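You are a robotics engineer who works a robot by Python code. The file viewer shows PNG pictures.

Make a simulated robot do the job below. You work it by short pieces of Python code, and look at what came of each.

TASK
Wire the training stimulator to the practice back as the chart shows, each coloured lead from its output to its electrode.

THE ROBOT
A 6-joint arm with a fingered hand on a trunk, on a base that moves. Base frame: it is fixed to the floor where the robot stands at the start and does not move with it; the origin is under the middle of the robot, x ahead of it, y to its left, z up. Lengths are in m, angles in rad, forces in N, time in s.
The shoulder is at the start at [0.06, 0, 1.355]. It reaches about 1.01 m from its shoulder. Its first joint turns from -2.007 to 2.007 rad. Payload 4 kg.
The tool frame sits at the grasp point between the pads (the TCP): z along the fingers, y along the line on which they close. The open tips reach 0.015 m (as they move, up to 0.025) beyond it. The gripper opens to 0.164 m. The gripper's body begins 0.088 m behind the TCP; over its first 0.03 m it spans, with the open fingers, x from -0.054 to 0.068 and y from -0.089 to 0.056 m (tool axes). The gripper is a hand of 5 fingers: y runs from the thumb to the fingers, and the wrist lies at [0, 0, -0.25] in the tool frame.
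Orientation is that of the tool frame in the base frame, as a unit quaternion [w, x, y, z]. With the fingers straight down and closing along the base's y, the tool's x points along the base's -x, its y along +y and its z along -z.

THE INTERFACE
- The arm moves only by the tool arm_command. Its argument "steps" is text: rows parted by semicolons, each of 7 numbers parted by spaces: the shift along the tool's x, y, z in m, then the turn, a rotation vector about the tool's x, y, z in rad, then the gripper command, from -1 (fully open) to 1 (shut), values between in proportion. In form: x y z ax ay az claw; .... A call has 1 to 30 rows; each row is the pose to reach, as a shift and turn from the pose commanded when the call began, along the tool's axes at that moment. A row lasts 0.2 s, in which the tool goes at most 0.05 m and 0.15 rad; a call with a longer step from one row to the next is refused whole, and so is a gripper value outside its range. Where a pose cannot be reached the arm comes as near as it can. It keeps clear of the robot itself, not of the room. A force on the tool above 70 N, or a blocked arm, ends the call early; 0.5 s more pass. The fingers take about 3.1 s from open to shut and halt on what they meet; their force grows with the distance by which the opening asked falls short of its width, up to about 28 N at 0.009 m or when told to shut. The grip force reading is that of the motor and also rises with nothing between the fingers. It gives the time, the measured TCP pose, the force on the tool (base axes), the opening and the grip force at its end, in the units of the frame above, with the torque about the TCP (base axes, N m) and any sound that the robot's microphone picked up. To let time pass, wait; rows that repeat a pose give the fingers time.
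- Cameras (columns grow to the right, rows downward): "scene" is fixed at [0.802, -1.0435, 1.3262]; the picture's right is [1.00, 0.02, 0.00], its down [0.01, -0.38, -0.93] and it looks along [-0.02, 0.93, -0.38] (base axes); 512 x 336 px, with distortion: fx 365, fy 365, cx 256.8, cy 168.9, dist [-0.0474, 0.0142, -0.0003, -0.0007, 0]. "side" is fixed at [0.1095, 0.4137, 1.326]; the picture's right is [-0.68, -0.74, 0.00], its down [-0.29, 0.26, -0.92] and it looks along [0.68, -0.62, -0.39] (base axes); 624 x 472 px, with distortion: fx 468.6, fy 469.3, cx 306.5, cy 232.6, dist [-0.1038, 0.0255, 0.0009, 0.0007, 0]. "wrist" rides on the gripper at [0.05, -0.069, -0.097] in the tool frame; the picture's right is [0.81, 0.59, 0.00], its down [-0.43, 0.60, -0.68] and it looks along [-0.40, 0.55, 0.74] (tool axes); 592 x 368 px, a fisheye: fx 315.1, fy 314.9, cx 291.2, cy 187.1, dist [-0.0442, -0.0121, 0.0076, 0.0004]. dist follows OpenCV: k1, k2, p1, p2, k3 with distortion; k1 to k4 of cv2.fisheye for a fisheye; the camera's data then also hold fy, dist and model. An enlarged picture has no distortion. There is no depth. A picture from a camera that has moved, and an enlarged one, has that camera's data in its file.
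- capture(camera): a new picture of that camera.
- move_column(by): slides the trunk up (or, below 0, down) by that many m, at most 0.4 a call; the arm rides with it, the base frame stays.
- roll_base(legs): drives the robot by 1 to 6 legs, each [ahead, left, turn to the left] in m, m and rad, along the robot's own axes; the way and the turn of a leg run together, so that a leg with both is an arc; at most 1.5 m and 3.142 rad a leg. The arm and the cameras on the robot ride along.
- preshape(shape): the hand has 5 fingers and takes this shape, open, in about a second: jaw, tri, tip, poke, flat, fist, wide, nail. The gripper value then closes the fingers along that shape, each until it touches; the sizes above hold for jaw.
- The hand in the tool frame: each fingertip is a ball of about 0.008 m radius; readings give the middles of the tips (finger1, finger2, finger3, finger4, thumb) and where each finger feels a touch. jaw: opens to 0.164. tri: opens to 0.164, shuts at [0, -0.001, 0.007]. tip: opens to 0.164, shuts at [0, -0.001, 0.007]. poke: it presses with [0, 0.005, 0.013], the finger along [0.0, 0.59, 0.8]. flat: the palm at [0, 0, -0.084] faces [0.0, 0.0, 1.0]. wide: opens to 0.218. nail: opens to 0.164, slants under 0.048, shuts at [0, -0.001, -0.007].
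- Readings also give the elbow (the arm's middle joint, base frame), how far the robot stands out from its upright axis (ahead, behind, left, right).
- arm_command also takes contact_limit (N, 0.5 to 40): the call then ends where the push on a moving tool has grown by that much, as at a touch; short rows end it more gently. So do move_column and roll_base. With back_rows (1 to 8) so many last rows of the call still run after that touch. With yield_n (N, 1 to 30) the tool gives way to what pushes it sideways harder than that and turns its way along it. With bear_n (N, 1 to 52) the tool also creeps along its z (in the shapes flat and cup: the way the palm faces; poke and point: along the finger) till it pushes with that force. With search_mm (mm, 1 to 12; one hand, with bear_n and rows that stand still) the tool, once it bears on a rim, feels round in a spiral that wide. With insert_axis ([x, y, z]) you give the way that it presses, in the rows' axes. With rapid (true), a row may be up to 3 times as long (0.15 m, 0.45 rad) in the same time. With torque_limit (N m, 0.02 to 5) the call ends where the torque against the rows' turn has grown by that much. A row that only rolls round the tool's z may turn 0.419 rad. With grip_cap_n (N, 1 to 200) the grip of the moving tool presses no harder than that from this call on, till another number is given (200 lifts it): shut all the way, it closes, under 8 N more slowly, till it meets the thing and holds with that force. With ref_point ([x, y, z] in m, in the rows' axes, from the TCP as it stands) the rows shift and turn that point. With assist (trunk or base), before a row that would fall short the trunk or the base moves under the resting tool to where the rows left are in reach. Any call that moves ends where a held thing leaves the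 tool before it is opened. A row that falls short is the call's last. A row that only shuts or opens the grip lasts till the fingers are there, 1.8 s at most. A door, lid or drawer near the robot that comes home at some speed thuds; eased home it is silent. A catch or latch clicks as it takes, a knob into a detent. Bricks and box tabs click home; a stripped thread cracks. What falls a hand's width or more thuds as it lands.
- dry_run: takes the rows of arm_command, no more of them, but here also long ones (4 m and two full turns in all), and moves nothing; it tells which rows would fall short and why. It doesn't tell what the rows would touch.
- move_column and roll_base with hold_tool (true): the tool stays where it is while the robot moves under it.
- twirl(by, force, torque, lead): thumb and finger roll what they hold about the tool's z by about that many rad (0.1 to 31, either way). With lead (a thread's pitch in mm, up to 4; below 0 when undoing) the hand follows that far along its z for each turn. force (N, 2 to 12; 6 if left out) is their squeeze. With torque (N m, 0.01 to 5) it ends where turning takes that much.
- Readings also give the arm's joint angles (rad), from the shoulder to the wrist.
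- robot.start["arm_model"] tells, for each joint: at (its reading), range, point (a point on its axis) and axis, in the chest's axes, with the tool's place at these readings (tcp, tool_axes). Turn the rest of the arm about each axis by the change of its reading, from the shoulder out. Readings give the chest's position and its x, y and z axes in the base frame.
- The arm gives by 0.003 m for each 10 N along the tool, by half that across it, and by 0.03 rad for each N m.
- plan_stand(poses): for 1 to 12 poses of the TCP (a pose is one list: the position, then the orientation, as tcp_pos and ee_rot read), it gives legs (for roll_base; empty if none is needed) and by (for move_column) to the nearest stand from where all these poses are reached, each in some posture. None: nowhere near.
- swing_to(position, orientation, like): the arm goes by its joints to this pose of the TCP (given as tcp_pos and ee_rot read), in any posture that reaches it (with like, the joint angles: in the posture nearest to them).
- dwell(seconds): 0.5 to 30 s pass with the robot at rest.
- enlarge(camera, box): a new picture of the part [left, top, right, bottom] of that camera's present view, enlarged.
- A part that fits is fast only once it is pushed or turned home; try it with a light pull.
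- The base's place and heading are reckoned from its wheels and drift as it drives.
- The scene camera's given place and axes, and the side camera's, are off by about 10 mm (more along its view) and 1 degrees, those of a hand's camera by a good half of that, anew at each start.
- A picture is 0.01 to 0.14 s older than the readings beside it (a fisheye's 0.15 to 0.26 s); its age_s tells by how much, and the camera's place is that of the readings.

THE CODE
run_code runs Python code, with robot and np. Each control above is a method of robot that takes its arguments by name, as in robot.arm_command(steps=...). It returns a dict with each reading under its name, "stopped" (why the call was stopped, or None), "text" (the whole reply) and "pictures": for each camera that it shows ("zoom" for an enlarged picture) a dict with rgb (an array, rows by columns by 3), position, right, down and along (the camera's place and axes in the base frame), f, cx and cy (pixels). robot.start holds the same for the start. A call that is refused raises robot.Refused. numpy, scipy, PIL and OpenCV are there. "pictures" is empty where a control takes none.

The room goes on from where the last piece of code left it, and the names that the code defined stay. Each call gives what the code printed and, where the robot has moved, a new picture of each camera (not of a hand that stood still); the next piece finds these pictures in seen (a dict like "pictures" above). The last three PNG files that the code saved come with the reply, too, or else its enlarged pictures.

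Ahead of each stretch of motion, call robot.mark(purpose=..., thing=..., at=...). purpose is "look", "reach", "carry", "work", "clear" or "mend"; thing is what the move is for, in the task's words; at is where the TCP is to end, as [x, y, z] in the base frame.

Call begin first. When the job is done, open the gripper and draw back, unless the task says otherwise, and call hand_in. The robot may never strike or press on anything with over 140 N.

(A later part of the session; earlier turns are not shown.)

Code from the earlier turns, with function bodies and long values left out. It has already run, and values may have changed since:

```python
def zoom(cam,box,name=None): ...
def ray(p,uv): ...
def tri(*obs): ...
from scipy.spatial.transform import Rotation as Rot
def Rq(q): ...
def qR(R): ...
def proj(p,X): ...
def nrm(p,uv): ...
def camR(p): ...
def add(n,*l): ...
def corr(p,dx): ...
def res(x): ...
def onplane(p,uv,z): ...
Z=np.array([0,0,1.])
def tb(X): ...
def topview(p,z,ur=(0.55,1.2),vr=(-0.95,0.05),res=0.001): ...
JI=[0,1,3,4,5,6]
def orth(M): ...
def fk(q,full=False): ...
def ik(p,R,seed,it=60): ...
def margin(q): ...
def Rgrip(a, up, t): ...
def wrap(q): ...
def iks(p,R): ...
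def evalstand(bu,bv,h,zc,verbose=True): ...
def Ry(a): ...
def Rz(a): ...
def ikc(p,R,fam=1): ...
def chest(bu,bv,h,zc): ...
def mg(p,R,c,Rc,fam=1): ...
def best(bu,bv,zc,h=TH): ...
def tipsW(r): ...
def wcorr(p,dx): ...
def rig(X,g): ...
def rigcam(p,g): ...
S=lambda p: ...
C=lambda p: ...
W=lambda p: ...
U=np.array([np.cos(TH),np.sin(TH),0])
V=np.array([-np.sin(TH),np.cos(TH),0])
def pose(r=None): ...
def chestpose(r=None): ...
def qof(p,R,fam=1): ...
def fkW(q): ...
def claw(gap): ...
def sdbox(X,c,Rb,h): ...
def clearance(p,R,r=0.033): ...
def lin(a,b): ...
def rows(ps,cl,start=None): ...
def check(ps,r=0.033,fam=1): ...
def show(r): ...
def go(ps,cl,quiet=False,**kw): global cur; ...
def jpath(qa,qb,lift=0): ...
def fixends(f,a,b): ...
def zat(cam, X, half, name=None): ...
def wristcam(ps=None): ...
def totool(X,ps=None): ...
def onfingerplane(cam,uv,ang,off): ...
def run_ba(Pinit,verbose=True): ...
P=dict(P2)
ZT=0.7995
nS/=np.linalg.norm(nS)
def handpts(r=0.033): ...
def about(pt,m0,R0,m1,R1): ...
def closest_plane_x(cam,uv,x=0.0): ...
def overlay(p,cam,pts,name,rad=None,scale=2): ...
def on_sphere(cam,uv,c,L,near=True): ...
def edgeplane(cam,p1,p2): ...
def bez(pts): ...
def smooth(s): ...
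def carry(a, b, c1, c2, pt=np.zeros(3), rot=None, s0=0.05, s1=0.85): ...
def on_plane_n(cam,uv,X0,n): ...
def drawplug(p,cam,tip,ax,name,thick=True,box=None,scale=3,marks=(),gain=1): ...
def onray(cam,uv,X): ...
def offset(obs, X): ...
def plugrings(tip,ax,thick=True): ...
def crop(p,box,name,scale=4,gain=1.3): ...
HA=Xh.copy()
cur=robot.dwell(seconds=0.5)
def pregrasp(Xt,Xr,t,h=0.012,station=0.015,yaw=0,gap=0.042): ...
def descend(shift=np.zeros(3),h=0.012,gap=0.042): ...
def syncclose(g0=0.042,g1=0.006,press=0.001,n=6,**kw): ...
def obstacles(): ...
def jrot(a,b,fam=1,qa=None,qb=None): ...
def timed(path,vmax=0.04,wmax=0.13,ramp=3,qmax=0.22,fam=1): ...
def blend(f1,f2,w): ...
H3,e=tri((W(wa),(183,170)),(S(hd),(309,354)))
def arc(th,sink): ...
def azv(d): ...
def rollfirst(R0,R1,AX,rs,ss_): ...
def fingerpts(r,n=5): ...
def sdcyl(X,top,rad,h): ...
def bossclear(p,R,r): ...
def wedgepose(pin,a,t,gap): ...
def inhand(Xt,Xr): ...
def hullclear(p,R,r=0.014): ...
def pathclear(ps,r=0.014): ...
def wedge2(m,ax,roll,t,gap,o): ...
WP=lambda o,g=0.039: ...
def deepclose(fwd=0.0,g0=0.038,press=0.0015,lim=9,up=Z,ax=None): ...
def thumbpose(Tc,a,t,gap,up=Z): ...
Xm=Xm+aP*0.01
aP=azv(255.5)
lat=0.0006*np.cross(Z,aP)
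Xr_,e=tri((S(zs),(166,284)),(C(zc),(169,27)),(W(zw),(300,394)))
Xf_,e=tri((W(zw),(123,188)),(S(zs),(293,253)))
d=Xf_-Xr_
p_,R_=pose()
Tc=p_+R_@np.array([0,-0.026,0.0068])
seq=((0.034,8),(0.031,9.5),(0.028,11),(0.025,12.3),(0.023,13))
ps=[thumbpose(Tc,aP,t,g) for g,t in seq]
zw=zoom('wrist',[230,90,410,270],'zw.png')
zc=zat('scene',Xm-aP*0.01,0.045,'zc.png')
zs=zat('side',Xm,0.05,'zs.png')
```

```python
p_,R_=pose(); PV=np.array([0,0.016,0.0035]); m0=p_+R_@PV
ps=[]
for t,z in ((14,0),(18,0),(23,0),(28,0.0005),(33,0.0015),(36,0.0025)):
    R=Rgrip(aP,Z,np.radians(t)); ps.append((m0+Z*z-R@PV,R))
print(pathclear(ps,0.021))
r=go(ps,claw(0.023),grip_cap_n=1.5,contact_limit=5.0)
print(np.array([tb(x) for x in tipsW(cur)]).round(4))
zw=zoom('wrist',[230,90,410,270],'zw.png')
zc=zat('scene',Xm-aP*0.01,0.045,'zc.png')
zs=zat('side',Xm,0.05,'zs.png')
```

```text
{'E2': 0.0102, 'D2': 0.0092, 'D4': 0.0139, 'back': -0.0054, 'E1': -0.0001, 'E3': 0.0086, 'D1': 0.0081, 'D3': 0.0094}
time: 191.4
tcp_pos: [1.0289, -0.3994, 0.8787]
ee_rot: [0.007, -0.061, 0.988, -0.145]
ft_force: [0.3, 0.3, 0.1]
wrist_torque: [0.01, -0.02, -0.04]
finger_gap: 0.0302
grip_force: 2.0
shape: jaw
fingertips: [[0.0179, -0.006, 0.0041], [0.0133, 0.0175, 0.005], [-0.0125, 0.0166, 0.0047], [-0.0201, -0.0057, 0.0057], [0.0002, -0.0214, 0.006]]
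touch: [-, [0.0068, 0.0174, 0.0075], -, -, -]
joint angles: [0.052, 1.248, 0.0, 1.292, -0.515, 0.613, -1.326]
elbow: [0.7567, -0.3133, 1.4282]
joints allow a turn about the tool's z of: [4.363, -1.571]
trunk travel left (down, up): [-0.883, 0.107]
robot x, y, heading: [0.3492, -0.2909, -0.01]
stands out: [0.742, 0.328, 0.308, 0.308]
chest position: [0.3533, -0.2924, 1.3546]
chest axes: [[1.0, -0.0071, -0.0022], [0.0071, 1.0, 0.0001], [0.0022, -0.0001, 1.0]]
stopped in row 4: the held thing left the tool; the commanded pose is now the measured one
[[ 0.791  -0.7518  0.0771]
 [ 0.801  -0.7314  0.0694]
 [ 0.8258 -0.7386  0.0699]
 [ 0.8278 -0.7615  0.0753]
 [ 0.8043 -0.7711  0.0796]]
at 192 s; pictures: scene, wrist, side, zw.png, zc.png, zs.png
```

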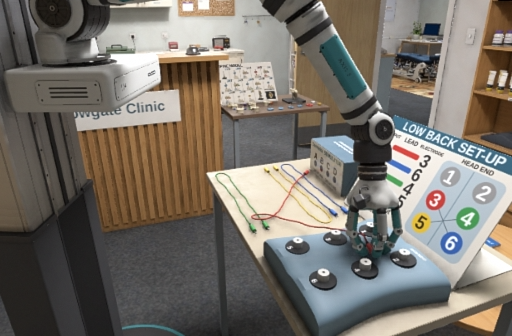

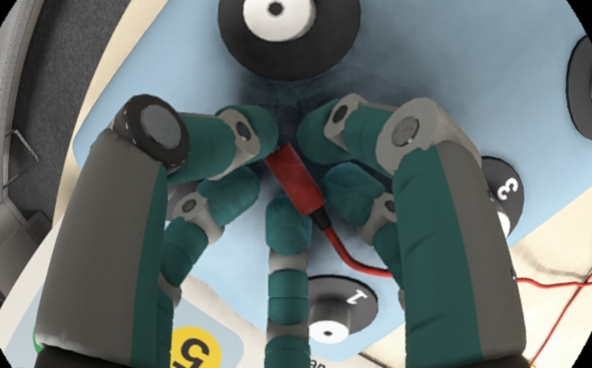

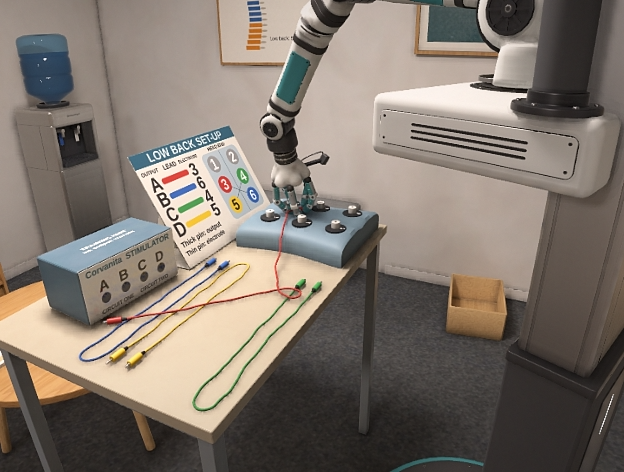

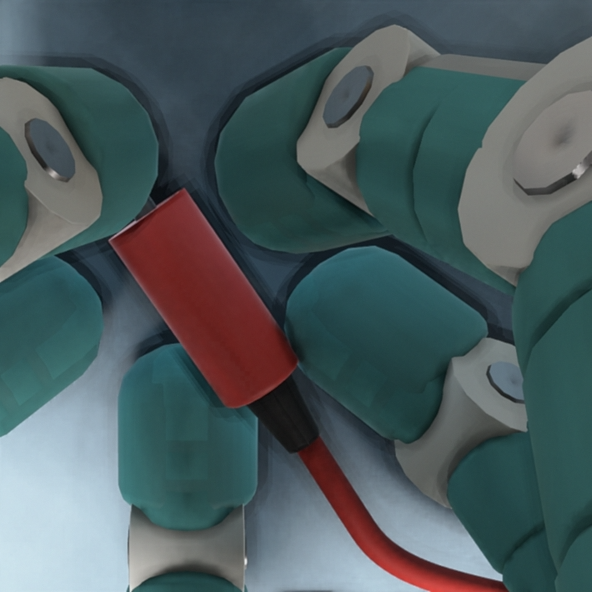

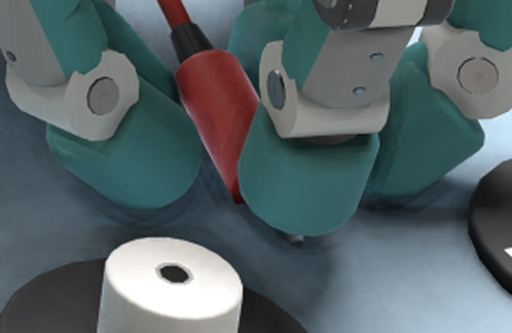

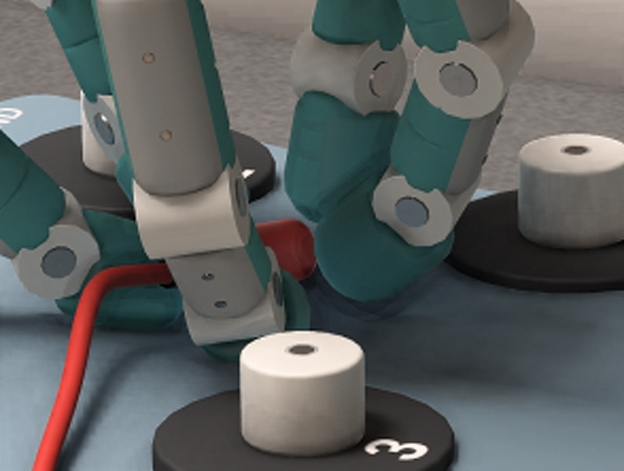

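```python
p_,R_=pose(); m0=p_+R_@PV
ps=[]
for t,z in ((19,0),(23,0),(27,0.0008),(31,0.002)):
    R=Rgrip(aP,Z,np.radians(t)); ps.append((m0+Z*z-R@PV,R))
print(pathclear(ps,0.021))
r=go(ps,claw(0.023),contact_limit=5.0)
print(np.array([tb(x) for x in tipsW(cur)]).round(4))
zw=zoom('wrist',[230,90,410,270],'zw.png')
zc=zat('scene',Xm-aP*0.01,0.045,'zc.png')
zs=zat('side',Xm,0.05,'zs.png')
```

```text
{'E1': 0.0053, 'E2': 0.0112, 'D2': 0.011, 'back': -0.0034, 'E3': 0.0122, 'D1': 0.0126, 'D3': 0.0138}
time: 195.4
tcp_pos: [1.0273, -0.3974, 0.8826]
ee_rot: [0.017, -0.058, 0.961, -0.269]
ft_force: [-0.2, 0.5, -0.3]
wrist_torque: [-0.04, 0.04, 0.04]
finger_gap: 0.0297
grip_force: 1.4
shape: jaw
fingertips: [[0.0192, -0.0071, 0.006], [0.0132, 0.019, 0.0054], [-0.0125, 0.0166, 0.0047], [-0.0201, -0.0057, 0.0057], [0.0002, -0.0214, 0.006]]
touch: [-, [0.0067, 0.0162, 0.0034], -, -, -]
joint angles: [-0.044, 1.279, 0.0, 1.295, -0.887, 0.728, -0.927]
elbow: [0.761, -0.2808, 1.4183]
joints allow a turn about the tool's z of: [3.84, -2.094]
trunk travel left (down, up): [-0.883, 0.107]
robot x, y, heading: [0.3492, -0.2908, -0.01]
stands out: [0.74, 0.328, 0.308, 0.308]
chest position: [0.3539, -0.2908, 1.3543]
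chest axes: [[1.0, -0.0074, -0.0023], [0.0074, 1.0, -0.0011], [0.0023, 0.0011, 1.0]]
[[ 0.7884 -0.7512  0.0816]
 [ 0.8    -0.7308  0.0686]
 [ 0.8244 -0.7389  0.0705]
 [ 0.8268 -0.7598  0.0812]
 [ 0.8037 -0.7678  0.0891]]
at 196 s; pictures: scene, wrist, side, zw.png, zc.png, zs.png
```

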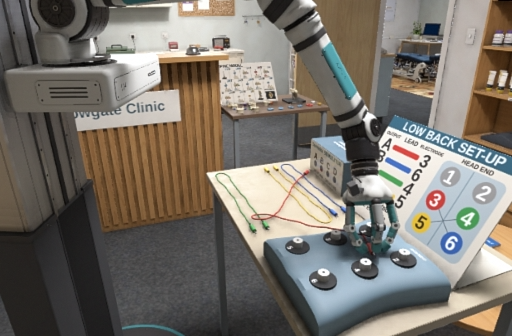

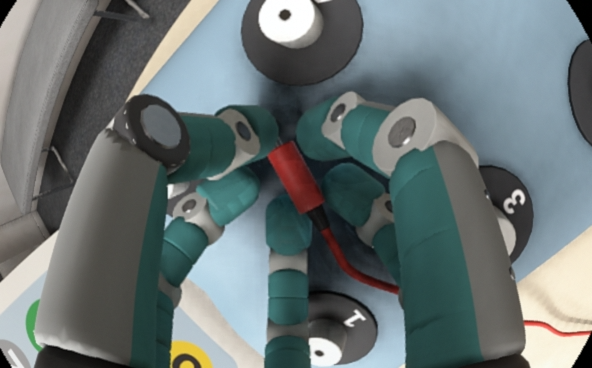

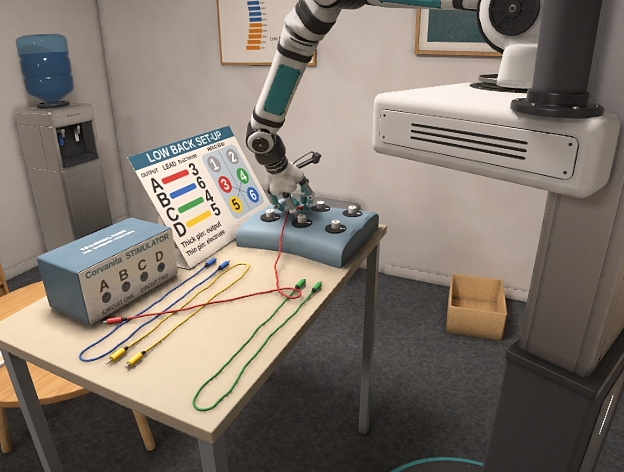

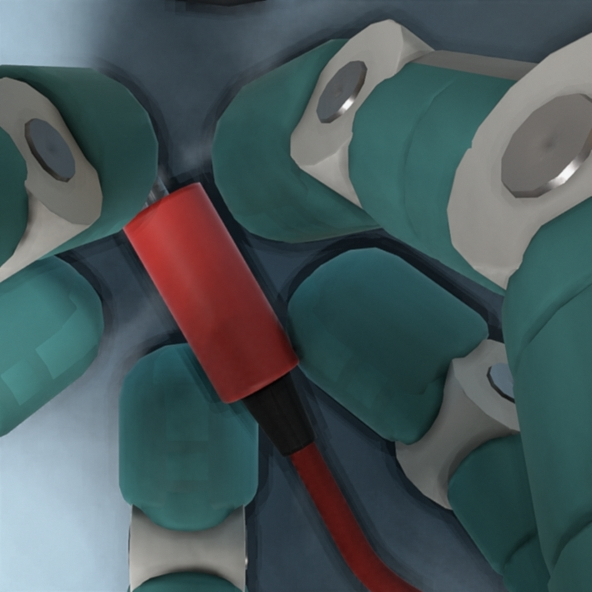

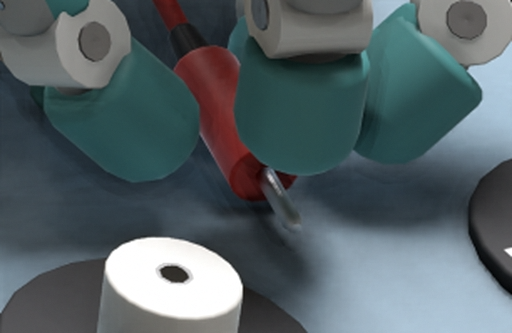

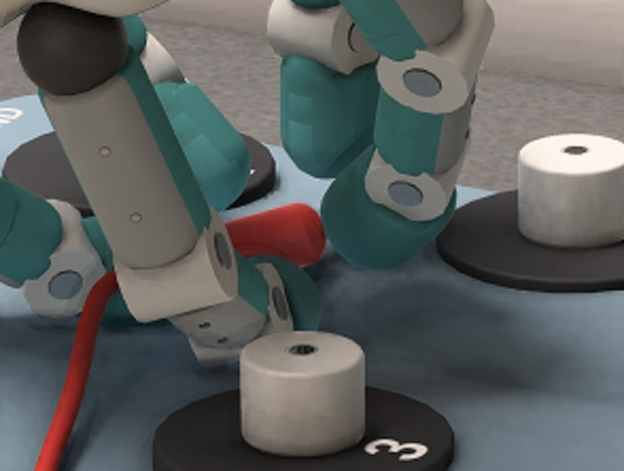

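```python
p_,R_=pose()
robot.mark(purpose='carry',thing='red lead, thin pin to electrode 3',at=list(map(float,H3+Z*0.03)))
hs=(0.002,0.006,0.011,0.017,0.023,0.028,0.032,0.034,0.035); gs=(0.023,0.019,0.016,0.012,0.008,0.004,0,0,0)
r=go([(p_+Z*h+R_[:,1]*0.006*min(1,h/0.025),R_) for h in hs],[claw(g) for g in gs],grip_cap_n=6)
Xm=pose()[0]+pose()[1]@np.array([0,0,0.012])
zw=zoom('wrist',[230,90,410,270],'zw.png')
zc=zat('scene',Xm,0.045,'zc.png')
zs=zat('side',Xm,0.05,'zs.png')
```

```text
time: 198.5
tcp_pos: [1.0279, -0.3916, 0.914]
ee_rot: [0.017, -0.058, 0.961, -0.269]
ft_force: [0.8, -0.3, -0.1]
wrist_torque: [0.0, -0.01, 0.0]
finger_gap: 0.0261
grip_force: 6.0
shape: jaw
fingertips: [[0.0128, -0.0038, 0.0018], [0.0119, 0.0121, 0.0036], [-0.011, 0.0122, 0.0044], [-0.0121, -0.0036, 0.0026], [-0.0009, -0.0156, 0.0041]]
touch: [-, [0.0065, 0.0111, 0.002], [-0.0049, 0.0115, 0.0026], -, [0.0, -0.011, 0.0092]]
joint angles: [-0.054, 1.201, 0.0, 1.356, -0.864, 0.744, -0.944]
elbow: [0.7523, -0.2772, 1.4468]
joints allow a turn about the tool's z of: [3.84, -1.92]
trunk travel left (down, up): [-0.883, 0.107]
robot x, y, heading: [0.3492, -0.2908, -0.01]
stands out: [0.736, 0.328, 0.308, 0.308]
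chest position: [0.3539, -0.2911, 1.3543]
chest axes: [[1.0, -0.0073, -0.0023], [0.0073, 1.0, -0.0009], [0.0023, 0.0009, 1.0]]
at 198 s; pictures: scene, wrist, side, zw.png, zc.png, zs.png
```

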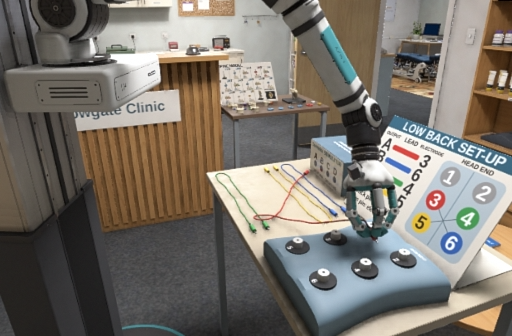

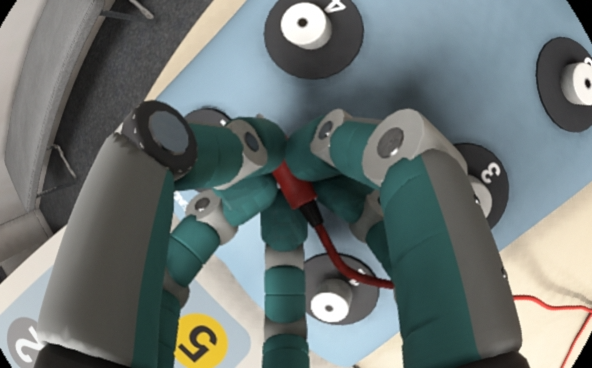

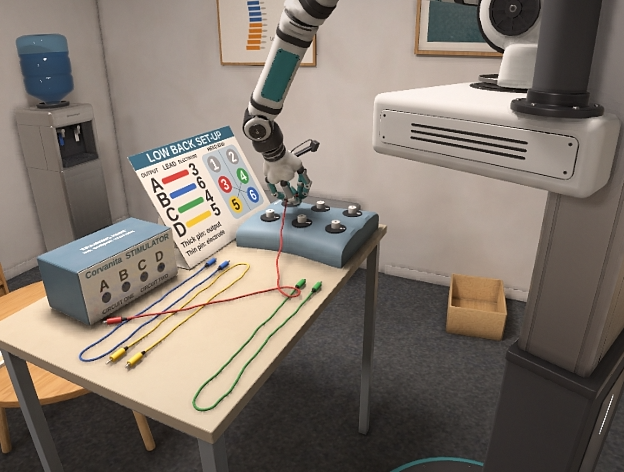

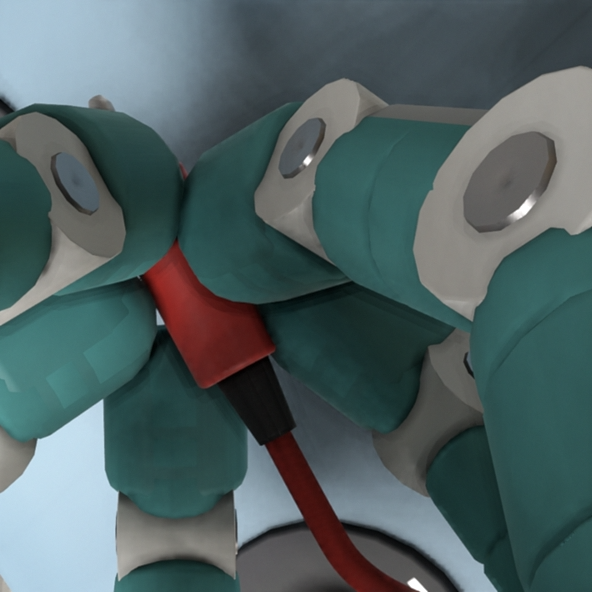

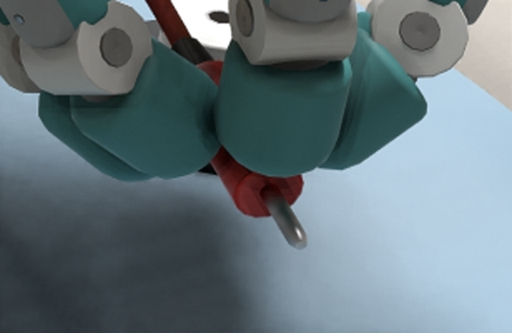

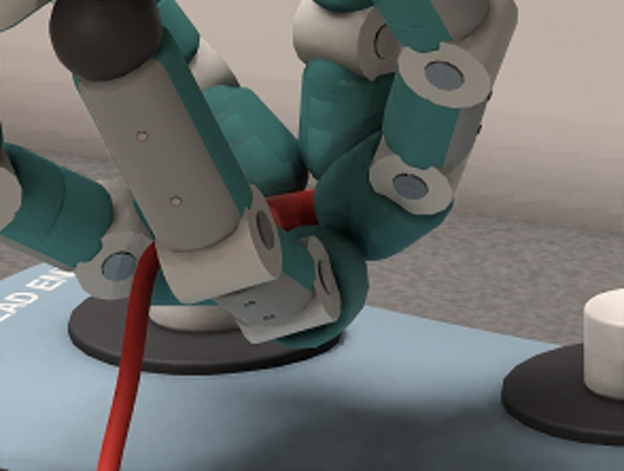

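```python
Xt_,e=tri((W(zw),(98,98)),(C(zc),(299,243))); print('tip',tb(Xt_),np.round(e,4))
Xr_,e=tri((W(zw),(277,435)),(C(zc),(181,42))); print('relief end',tb(Xr_),np.round(e,4))
TIP,AXT=inhand(Xt_,Xr_)
```

```text
tip [ 0.8028 -0.7703  0.1046] [0.0002 0.0002]
relief end [ 0.8129 -0.7222  0.1143] [0.0006 0.0006]
len 0.0501 TIP [ 0.0018 -0.0203  0.0239] AX [-0.048 -0.738  0.673] t 42.4
f1 from tip 27.6  lateral 9.7  above 5.2  dist 11.0
f2 from tip 38.1  lateral 8.3  above -6.9  dist 10.8
f3 from tip 36.5  lateral -14.5  above -7.5  dist 16.4
f4 from tip 26.0  lateral -15.1  above 4.4  dist 15.8
th from tip 16.7  lateral -3.5  above 11.4  dist 11.9
at 198 s; pictures: none, as the robot has not moved
```

```python
a_=pose(); TIPg=np.array([0,-0.017,0.028])
R3=Rgrip(-Z,azv(232),np.radians(48)); pre3=(H3+Z*0.012-R3@TIPg,R3)
rot=blend(lambda s:lin(a_,pre3)(s)[1],jrot(a_,pre3),0.55)
ps=timed(carry(a_,pre3,Z*0.012,Z*0.025,pt=TIPg,rot=rot,s0=0.0,s1=0.92),wmax=0.11,qmax=0.2)
qs=np.array([qof(*x) for x in ps]); print(len(ps),np.abs(qs[:,5]).min().round(2),np.array([margin(q) for q in qs]).min().round(2),pathclear(ps))
r=go(ps,1.0,grip_cap_n=9)
zw=zoom('wrist',[230,70,350,190],'zw.png')
zs=zat('side',H3+Z*0.02,0.05,'zs.png')
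```

```text
16 0.75 0.43 {}
time: 202.1
tcp_pos: [0.9573, -0.353, 0.928]
ee_rot: [0.046, 0.133, 0.924, 0.356]
ft_force: [0.1, 0.1, -0.2]
wrist_torque: [-0.03, -0.02, 0.01]
finger_gap: 0.0259
grip_force: 7.2
shape: jaw
fingertips: [[0.0112, -0.0038, 0.002], [0.0117, 0.0107, 0.0039], [-0.0116, 0.0117, 0.0034], [-0.0109, -0.004, 0.0027], [0.0001, -0.0144, 0.0028]]
touch: [[0.007, -0.0027, 0.0029], [0.0063, 0.0103, 0.0017], [-0.0047, 0.0095, 0.002], [-0.0077, -0.0019, 0.004], [0.0001, -0.0088, 0.0049]]
joint angles: [0.414, 1.148, 0.0, 1.548, 1.021, 0.894, -2.552]
elbow: [0.7182, -0.4284, 1.4622]
joints allow a turn about the tool's z of: [5.585, -0.349]
trunk travel left (down, up): [-0.883, 0.107]
robot x, y, heading: [0.3492, -0.2908, -0.01]
stands out: [0.657, 0.328, 0.308, 0.308]
chest position: [0.3529, -0.2913, 1.3547]
chest axes: [[1.0, -0.0073, -0.0021], [0.0073, 1.0, 0.0001], [0.0021, -0.0001, 1.0]]
at 202 s; pictures: scene, wrist, side, zw.png, zs.png
```

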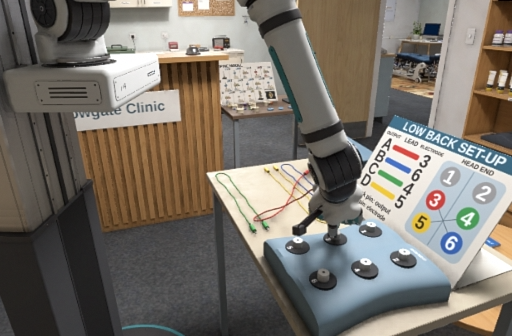

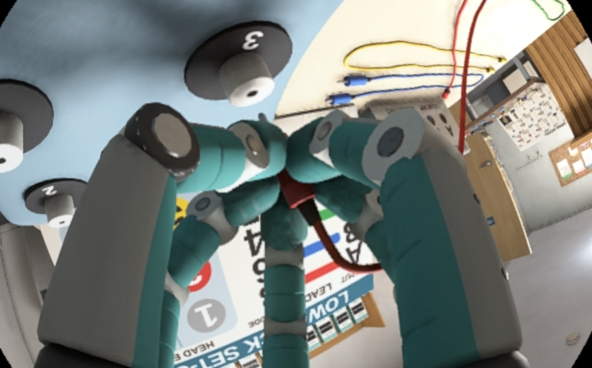

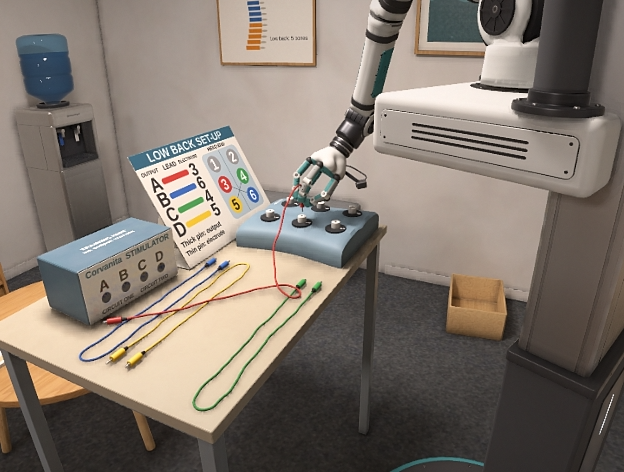

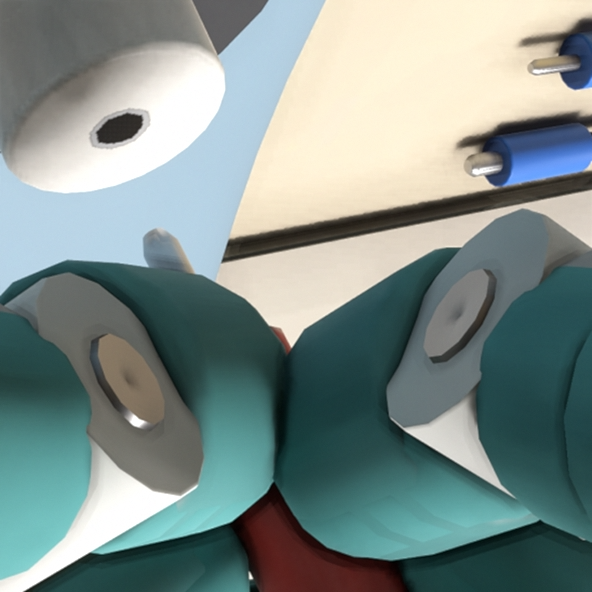

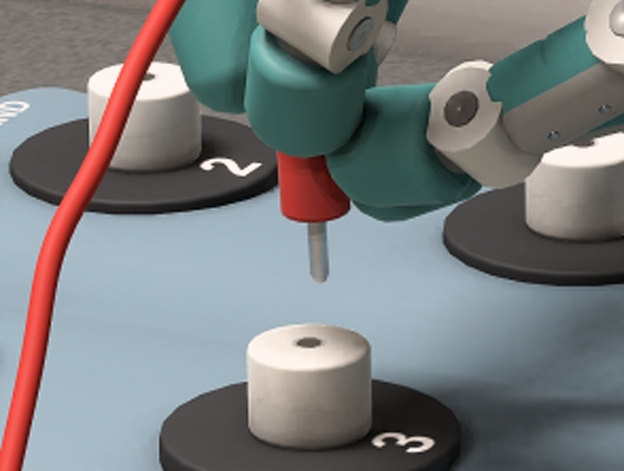

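```python
Xt_,e=tri((W(zw),(155,232)),(S(zs),(320,281))); print('tip',tb(Xt_),e)
Xh,e=tri((W(zw),(120,128)),(S(zs),(309,343))); print('hole',tb(Xh),e)
dl=offset([(W(zw),(155,232),(120,128),0.0004),(S(zs),(320,281),(309,343),0.0003)],Xt_)
print('offset uvz',np.array([dl@U,dl@V,dl[2]])*1e3)
zs2=zat('side',H3+Z*0.045,0.05,'zs.png'); zw2=zoom('wrist',[230,90,410,270],'zw.png')
```

```text
tip [ 0.7619 -0.6764  0.0954] [0.0004848069929295898, 0.0004848069929299307]
hole [ 0.7633 -0.6747  0.0839] [0.00024860626442062365, 0.0002486062644207855]
resid mm [np.float64(0.3), np.float64(0.17)] sd mm [0.3237 0.3545 0.2866]
offset uvz [  1.4163   1.7256 -11.4184]
at 202 s; pictures: zs.png, zw.png
```

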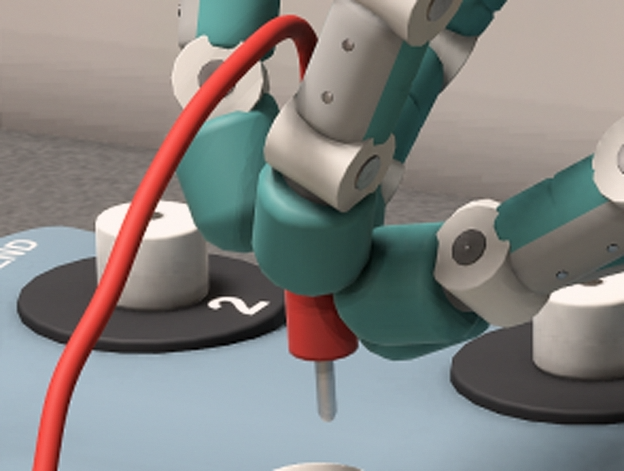

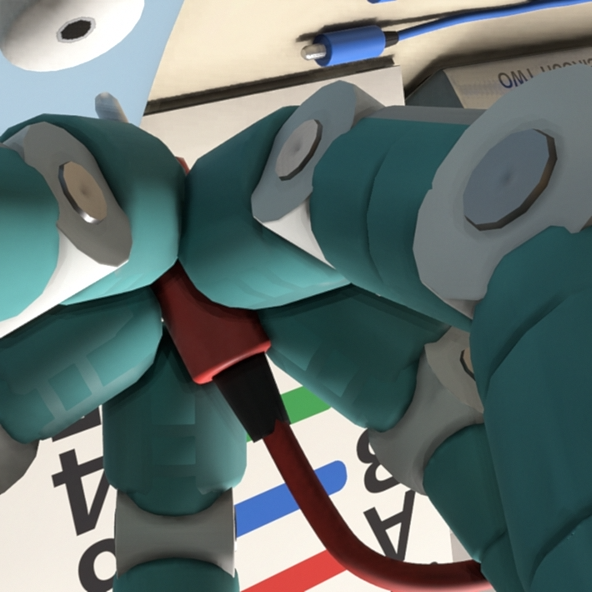

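```python
Xr_,e=tri((W(zw2),(270,430)),(S(zs2),(309,129))); print('relief end',tb(Xr_),np.round(e,4))
TIP,AXT=inhand(Xt_,Xr_); axw=pose()[1]@AXT; print('axis uvz',tb(axw+ZT*Z))
def align(a,b):
    k=np.cross(a,b); s=np.linalg.norm(k)
    return Rot.from_rotvec(k/max(s,1e-9)*np.arctan2(s,a@b)).as_matrix()
p_,R_=pose(); R1=align(axw,-Z)@R_; print(qof(p_,R1)[JI])
mouth=Xt_+dl
f=about(TIP,Xt_,R_,mouth+Z*0.003,R1); ps=[f(s) for s in (0.25,0.6,0.87,1.0)]
r=go(ps,1.0,quiet=True)
zw=zoom('wrist',[230,70,350,190],'zw.png')
zs=zat('side',H3+Z*0.02,0.05,'zs.png')
```

```text
relief end [ 0.7628 -0.6737  0.1476] [0.0014 0.0014]
len 0.0523 TIP [ 0.0009 -0.0194  0.0271] AX [-0.027 -0.708  0.706] t 44.9
f1 from tip 29.1  lateral 9.5  above 6.7  dist 11.7
f2 from tip 38.0  lateral 9.8  above -4.9  dist 10.9
f3 from tip 38.4  lateral -13.5  above -5.2  dist 14.5
f4 from tip 27.8  lateral -12.6  above 6.4  dist 14.1
th from tip 20.7  lateral -1.4  above 13.7  dist 13.7
axis uvz [-0.0185 -0.0518 -0.9985]
[ 0.4275  1.1836  1.507   1.028   0.9514 -2.5517]
at 204 s; pictures: scene, wrist, side, zw.png, zs.png
```

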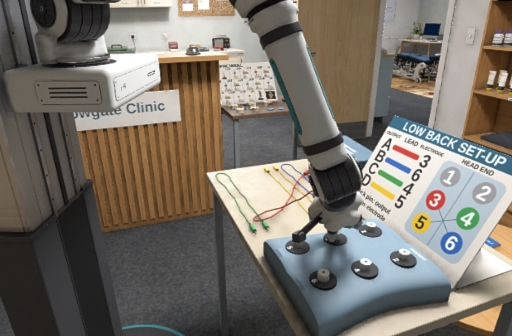

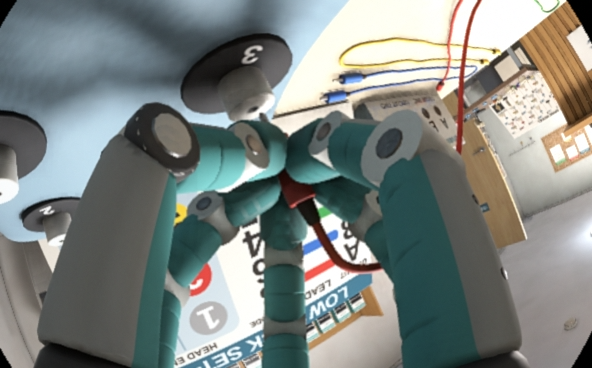

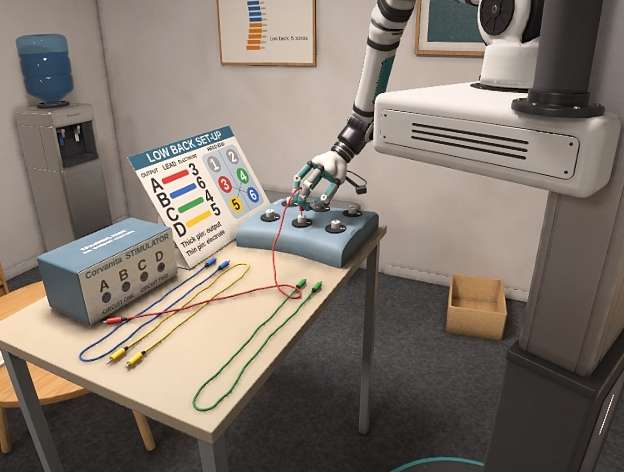

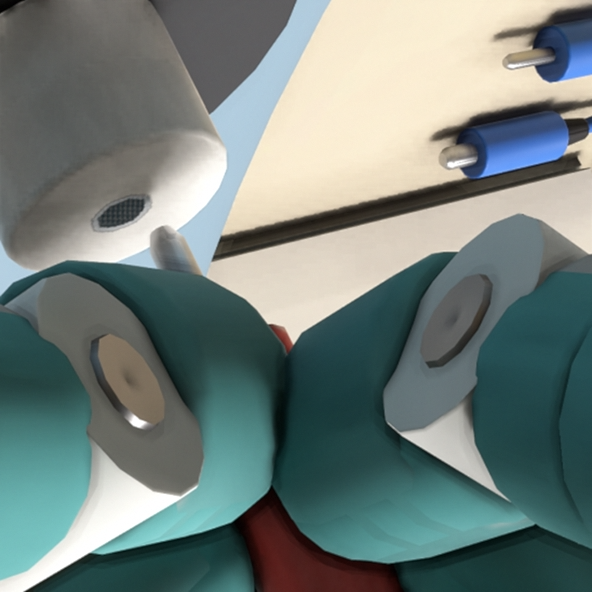

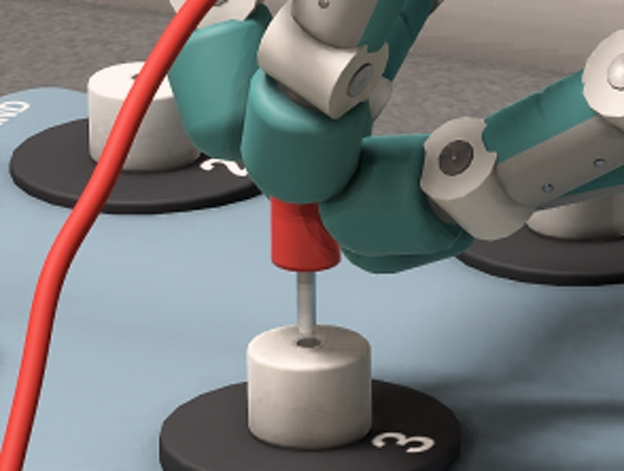

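```python
Xt_,e=tri((W(zw),(161,228)),(S(zs),(306,337))); print('tip',tb(Xt_),e)
dl=offset([(W(zw),(161,228),(121,213),0.0003),(S(zs),(306,337),(309,343),0.0003)],Xt_)
print('offset uvz',np.array([dl@U,dl@V,dl[2]])*1e3)
p_,R_=pose(); lat=dl-Z*dl[2]; m=p_+dl; z0=m[2]
robot.mark(purpose='work',thing='red lead, thin pin into electrode 3',at=list(map(float,m-Z*0.0135)))
ps=[(p_+lat*0.7,R_),(p_+lat+Z*dl[2]*0.4,R_)]+[(m-Z*d,R_) for d in np.arange(0.0005,0.0171,0.0015)]
r=go(ps,1.0,contact_limit=6.0); print('depth by hand',z0-pose()[0][2])
zw=zoom('wrist',[230,70,350,190],'zw.png')
zs=zat('side',H3+Z*0.02,0.05,'zs.png')
```

```text
tip [ 0.7627 -0.6721  0.0863] [0.0005438272236492278, 0.0005438272236488477]
resid mm [np.float64(0.2), np.float64(0.2)] sd mm [0.2926 0.2852 0.246 ]
offset uvz [ 0.6771 -2.6926 -2.3714]
time: 207.3
tcp_pos: [0.9585, -0.3543, 0.9095]
ee_rot: [0.044, 0.133, 0.914, 0.38]
ft_force: [0.4, -1.0, 2.9]
wrist_torque: [0.04, 0.0, 0.0]
finger_gap: 0.0255
grip_force: 8.7
shape: jaw
fingertips: [[0.0103, -0.0034, 0.0007], [0.0115, 0.011, 0.0028], [-0.0116, 0.0117, 0.0034], [-0.0116, -0.0033, 0.001], [0.0, -0.0127, 0.0029]]
touch: [[0.0059, -0.0018, 0.0027], [0.0062, 0.0089, 0.0024], [-0.0056, 0.0086, 0.0015], [-0.0074, -0.0012, 0.003], [0.0, -0.0079, 0.0044]]
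joint angles: [0.428, 1.23, 0.0, 1.473, 1.037, 0.942, -2.569]
elbow: [0.7229, -0.4363, 1.4368]
joints allow a turn about the tool's z of: [5.585, -0.349]
trunk travel left (down, up): [-0.883, 0.107]
robot x, y, heading: [0.3492, -0.2908, -0.01]
stands out: [0.658, 0.328, 0.308, 0.308]
chest position: [0.3525, -0.2913, 1.3547]
chest axes: [[1.0, -0.0073, -0.0018], [0.0073, 1.0, 0.0001], [0.0018, -0.0001, 1.0]]
stopped in row 13: the force on the tool changed by as much as was asked; the commanded pose now lies on the row's line, as far along as the tool got
depth by hand 0.00792862546710893
at 207 s; pictures: scene, wrist, side, zw.png, zs.png
```

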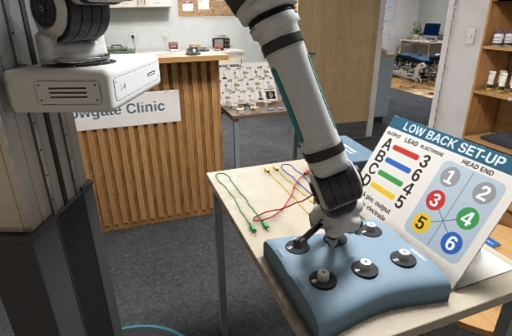

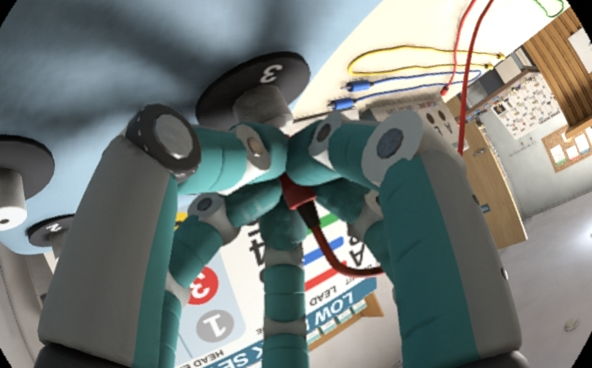

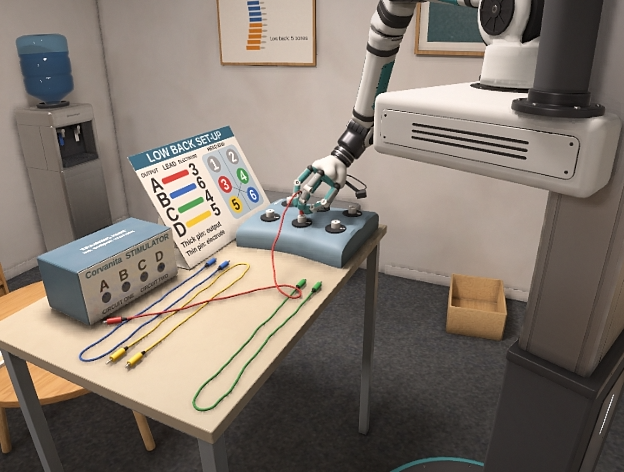

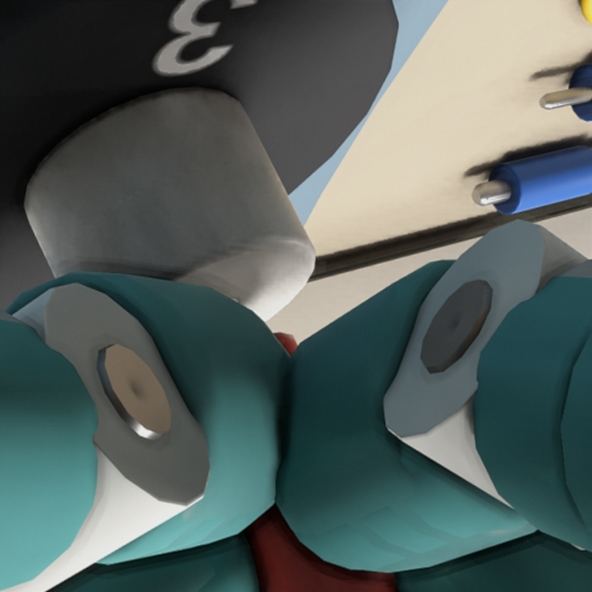

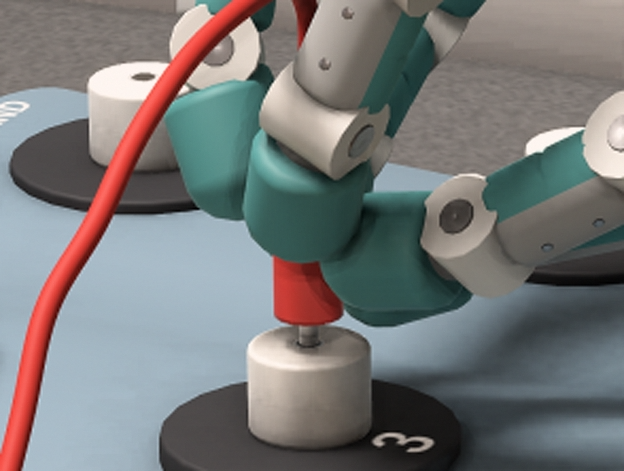

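```python
p_,R_=pose()
ps=[(p_-Z*d,R_) for d in np.arange(0.001,0.0141,0.001)]
r=go(ps,1.0,contact_limit=12.0,grip_cap_n=13); print('depth by hand',z0-pose()[0][2])
zw=zoom('wrist',[230,70,350,190],'zw.png')
zs=zat('side',H3+Z*0.02,0.05,'zs.png')
```

```text
time: 210.1
tcp_pos: [0.9584, -0.355, 0.9005]
ee_rot: [0.044, 0.133, 0.914, 0.38]
ft_force: [-0.7, 0.4, 3.0]
wrist_torque: [-0.03, 0.05, 0.0]
finger_gap: 0.0252
grip_force: 13.1
shape: jaw
fingertips: [[0.0103, -0.0034, 0.0007], [0.0115, 0.011, 0.0028], [-0.0108, 0.0096, 0.003], [-0.0097, -0.0026, 0.0014], [-0.0003, -0.0111, 0.0015]]
touch: [[0.0065, -0.0013, 0.0035], [0.0068, 0.009, 0.0026], [-0.0069, 0.0076, 0.0017], [-0.0058, -0.0016, 0.0032], -]
joint angles: [0.429, 1.248, 0.0, 1.457, 1.037, 0.941, -2.573]
elbow: [0.724, -0.4365, 1.4311]
joints allow a turn about the tool's z of: [5.585, -0.349]
trunk travel left (down, up): [-0.883, 0.107]
robot x, y, heading: [0.3492, -0.2908, -0.01]
stands out: [0.658, 0.328, 0.308, 0.308]
chest position: [0.3537, -0.2918, 1.3539]
chest axes: [[1.0, -0.0073, -0.0016], [0.0073, 1.0, 0.0], [0.0016, 0.0, 1.0]]
heard: snap
stopped in row 11: the force on the tool changed by as much as was asked; the commanded pose now lies on the row's line, as far along as the tool got
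depth by hand 0.016928625467108938
at 210 s; pictures: scene, wrist, side, zw.png, zs.png
```

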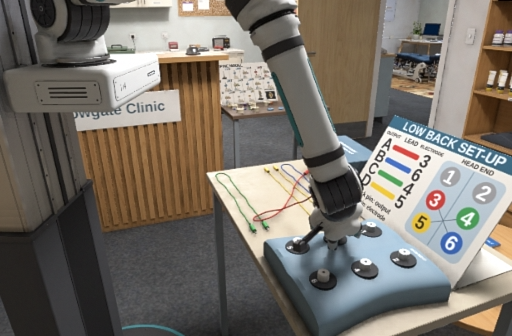

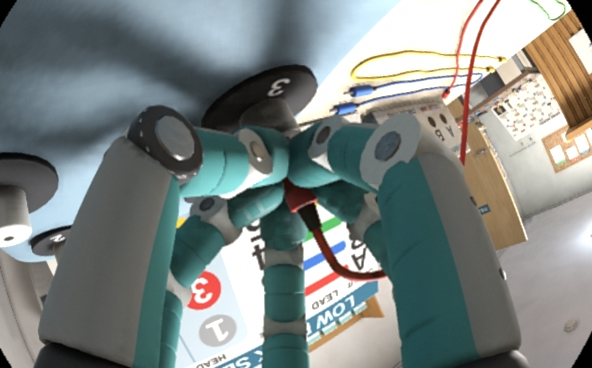

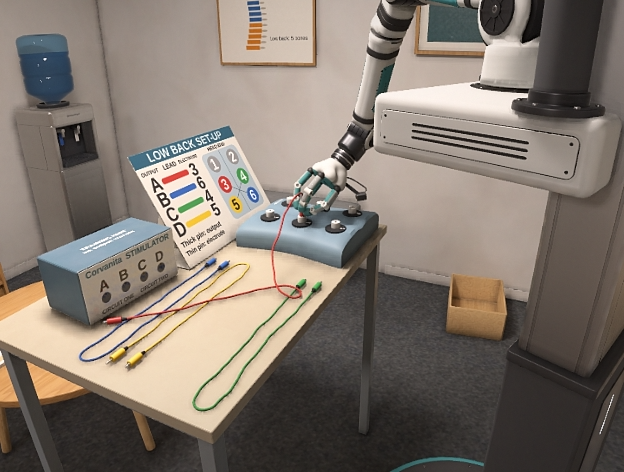

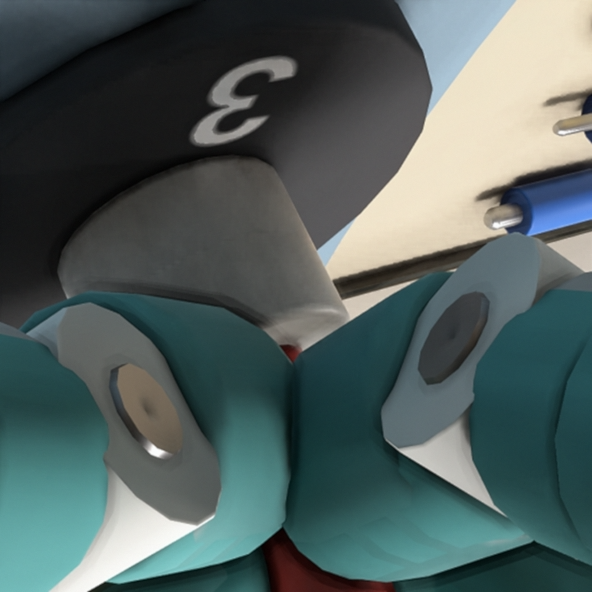

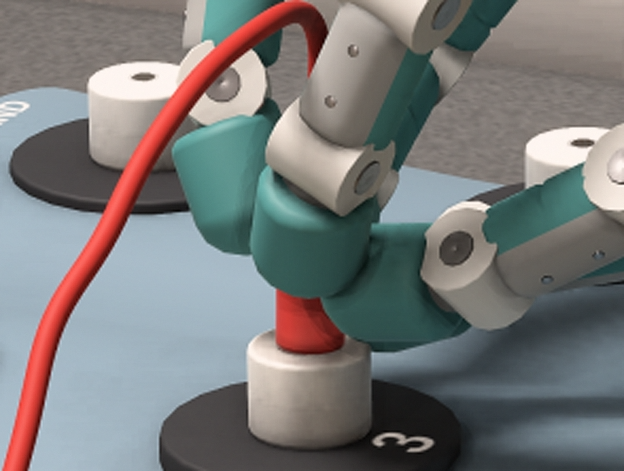

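```python
p_,R_=pose()
r=go([(p_+Z*d,R_) for d in (0.001,0.002,0.003,0.004,0.0047,0.0047,0.0047)],1.0,contact_limit=6.0)
zs=zat('side',H3+Z*0.02,0.05,'zs.png')
Xk=0.91*U-0.18*V+ZT*Z
zs3=zat('side',Xk,0.09,'a.png'); zc3=zat('scene',Xk,0.12,'b.png')
```

```text
time: 211.8
tcp_pos: [0.9577, -0.3544, 0.9018]
ee_rot: [0.043, 0.134, 0.915, 0.379]
ft_force: [-0.2, -0.1, -3.0]
wrist_torque: [-0.08, 0.03, 0.0]
finger_gap: 0.0246
grip_force: 12.7
shape: jaw
fingertips: [[0.0109, -0.0041, 0.0009], [0.0104, 0.0095, 0.0031], [-0.0122, 0.0096, 0.0035], [-0.0106, -0.0047, 0.0008], [0.0004, -0.0108, 0.0019]]
touch: [[0.006, -0.0017, 0.0028], [0.007, 0.0089, 0.0025], [-0.0051, 0.0066, 0.0019], [-0.0057, -0.0016, 0.0031], -]
joint angles: [0.428, 1.243, 0.0, 1.466, 1.038, 0.937, -2.574]
elbow: [0.7264, -0.438, 1.4322]
joints allow a turn about the tool's z of: [5.585, -0.349]
trunk travel left (down, up): [-0.883, 0.107]
robot x, y, heading: [0.3492, -0.2908, -0.01]
stands out: [0.657, 0.328, 0.308, 0.308]
chest position: [0.3532, -0.2923, 1.3549]
chest axes: [[1.0, -0.0073, -0.0021], [0.0073, 1.0, 0.0001], [0.0021, -0.0001, 1.0]]
stopped in row 6: the force on the tool changed by as much as was asked; the commanded pose now lies on the row's line, as far along as the tool got
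at 212 s; pictures: scene, wrist, side, zs.png, a.png, b.png
```

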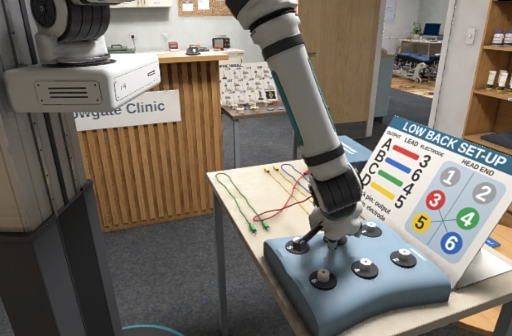

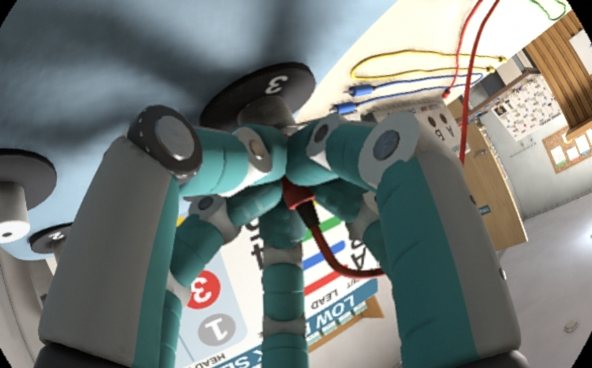

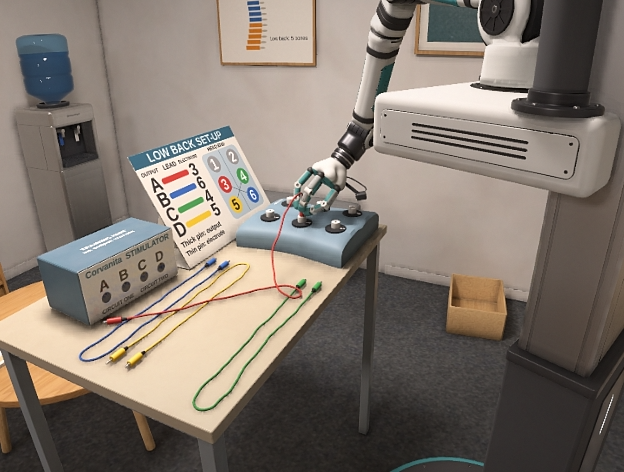

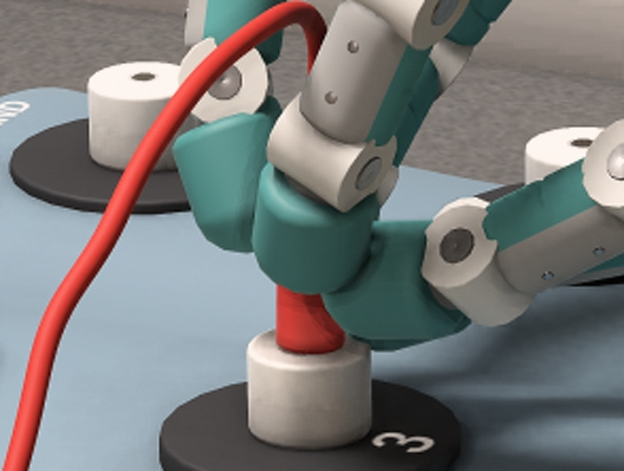

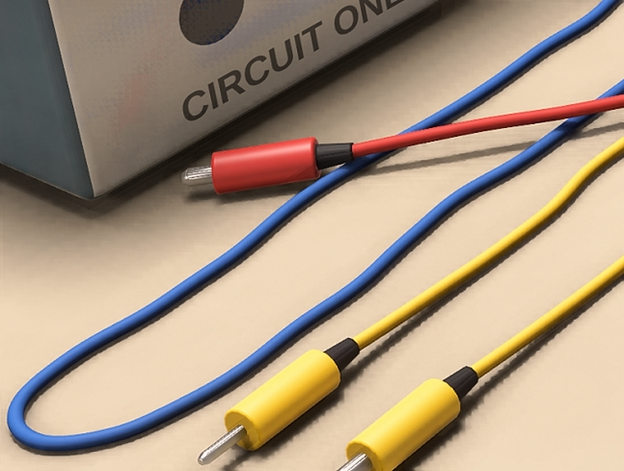

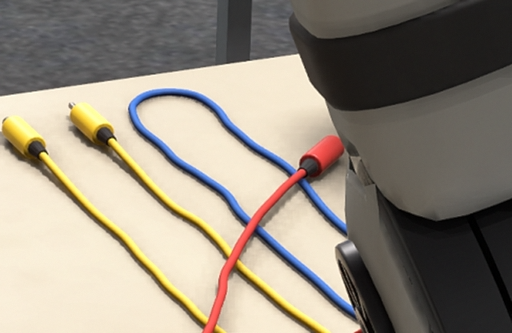

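```python
Xr_,e=tri((S(zs3),(353,152)),(C(zc3),(304,172))); print('relief end',tb(Xr_),np.round(e,4))
Xb_,e=tri((S(zs3),(316,160)),(C(zc3),(311,165))); print('body rear',tb(Xb_),np.round(e,4))
for h in (0.003,0.005,0.007):
    X=onplane(S(zs3),(184,177),ZT+h); print(h,tb(X),np.linalg.norm(X-Xr_), 'dist to panel',(HA-X)@nS)
print('rear to panel',(HA-Xr_)@nS, 'HA',tb(HA),'nS az',np.degrees(np.arctan2(nS@V,nS@U)))
for k in 'ABCD': print(k,tb(P['hole'+k]))
zw3=zoom('wrist',[400,50,500,150],'zw.png')
print(tb(onplane(S(zs3),(92,197),ZT+0.003)))
```

```text
relief end [ 0.9223 -0.2067  0.0071] [0.0004 0.0004]
body rear [ 0.9296 -0.1996  0.0066] [0.0004 0.0004]
0.003 [ 0.9624 -0.1805  0.003 ] 0.04809964896453528 dist to panel 0.00798553866322899
0.005 [ 0.9596 -0.1785  0.005 ] 0.04690128159039102 dist to panel 0.010864909379522048
0.007 [ 0.9569 -0.1765  0.007 ] 0.046007830865720675 dist to panel 0.013744280095815206
rear to panel 0.04573968406181301 HA [ 0.9684 -0.2045  0.0526] nS az -4.796950131483166
A [ 0.9668 -0.2043  0.054 ]
B [ 0.9635 -0.2544  0.0539]
C [ 0.9593 -0.3037  0.0539]
D [ 0.955  -0.3531  0.0539]
[ 0.9786 -0.162   0.003 ]
at 212 s; pictures: zw.png
```

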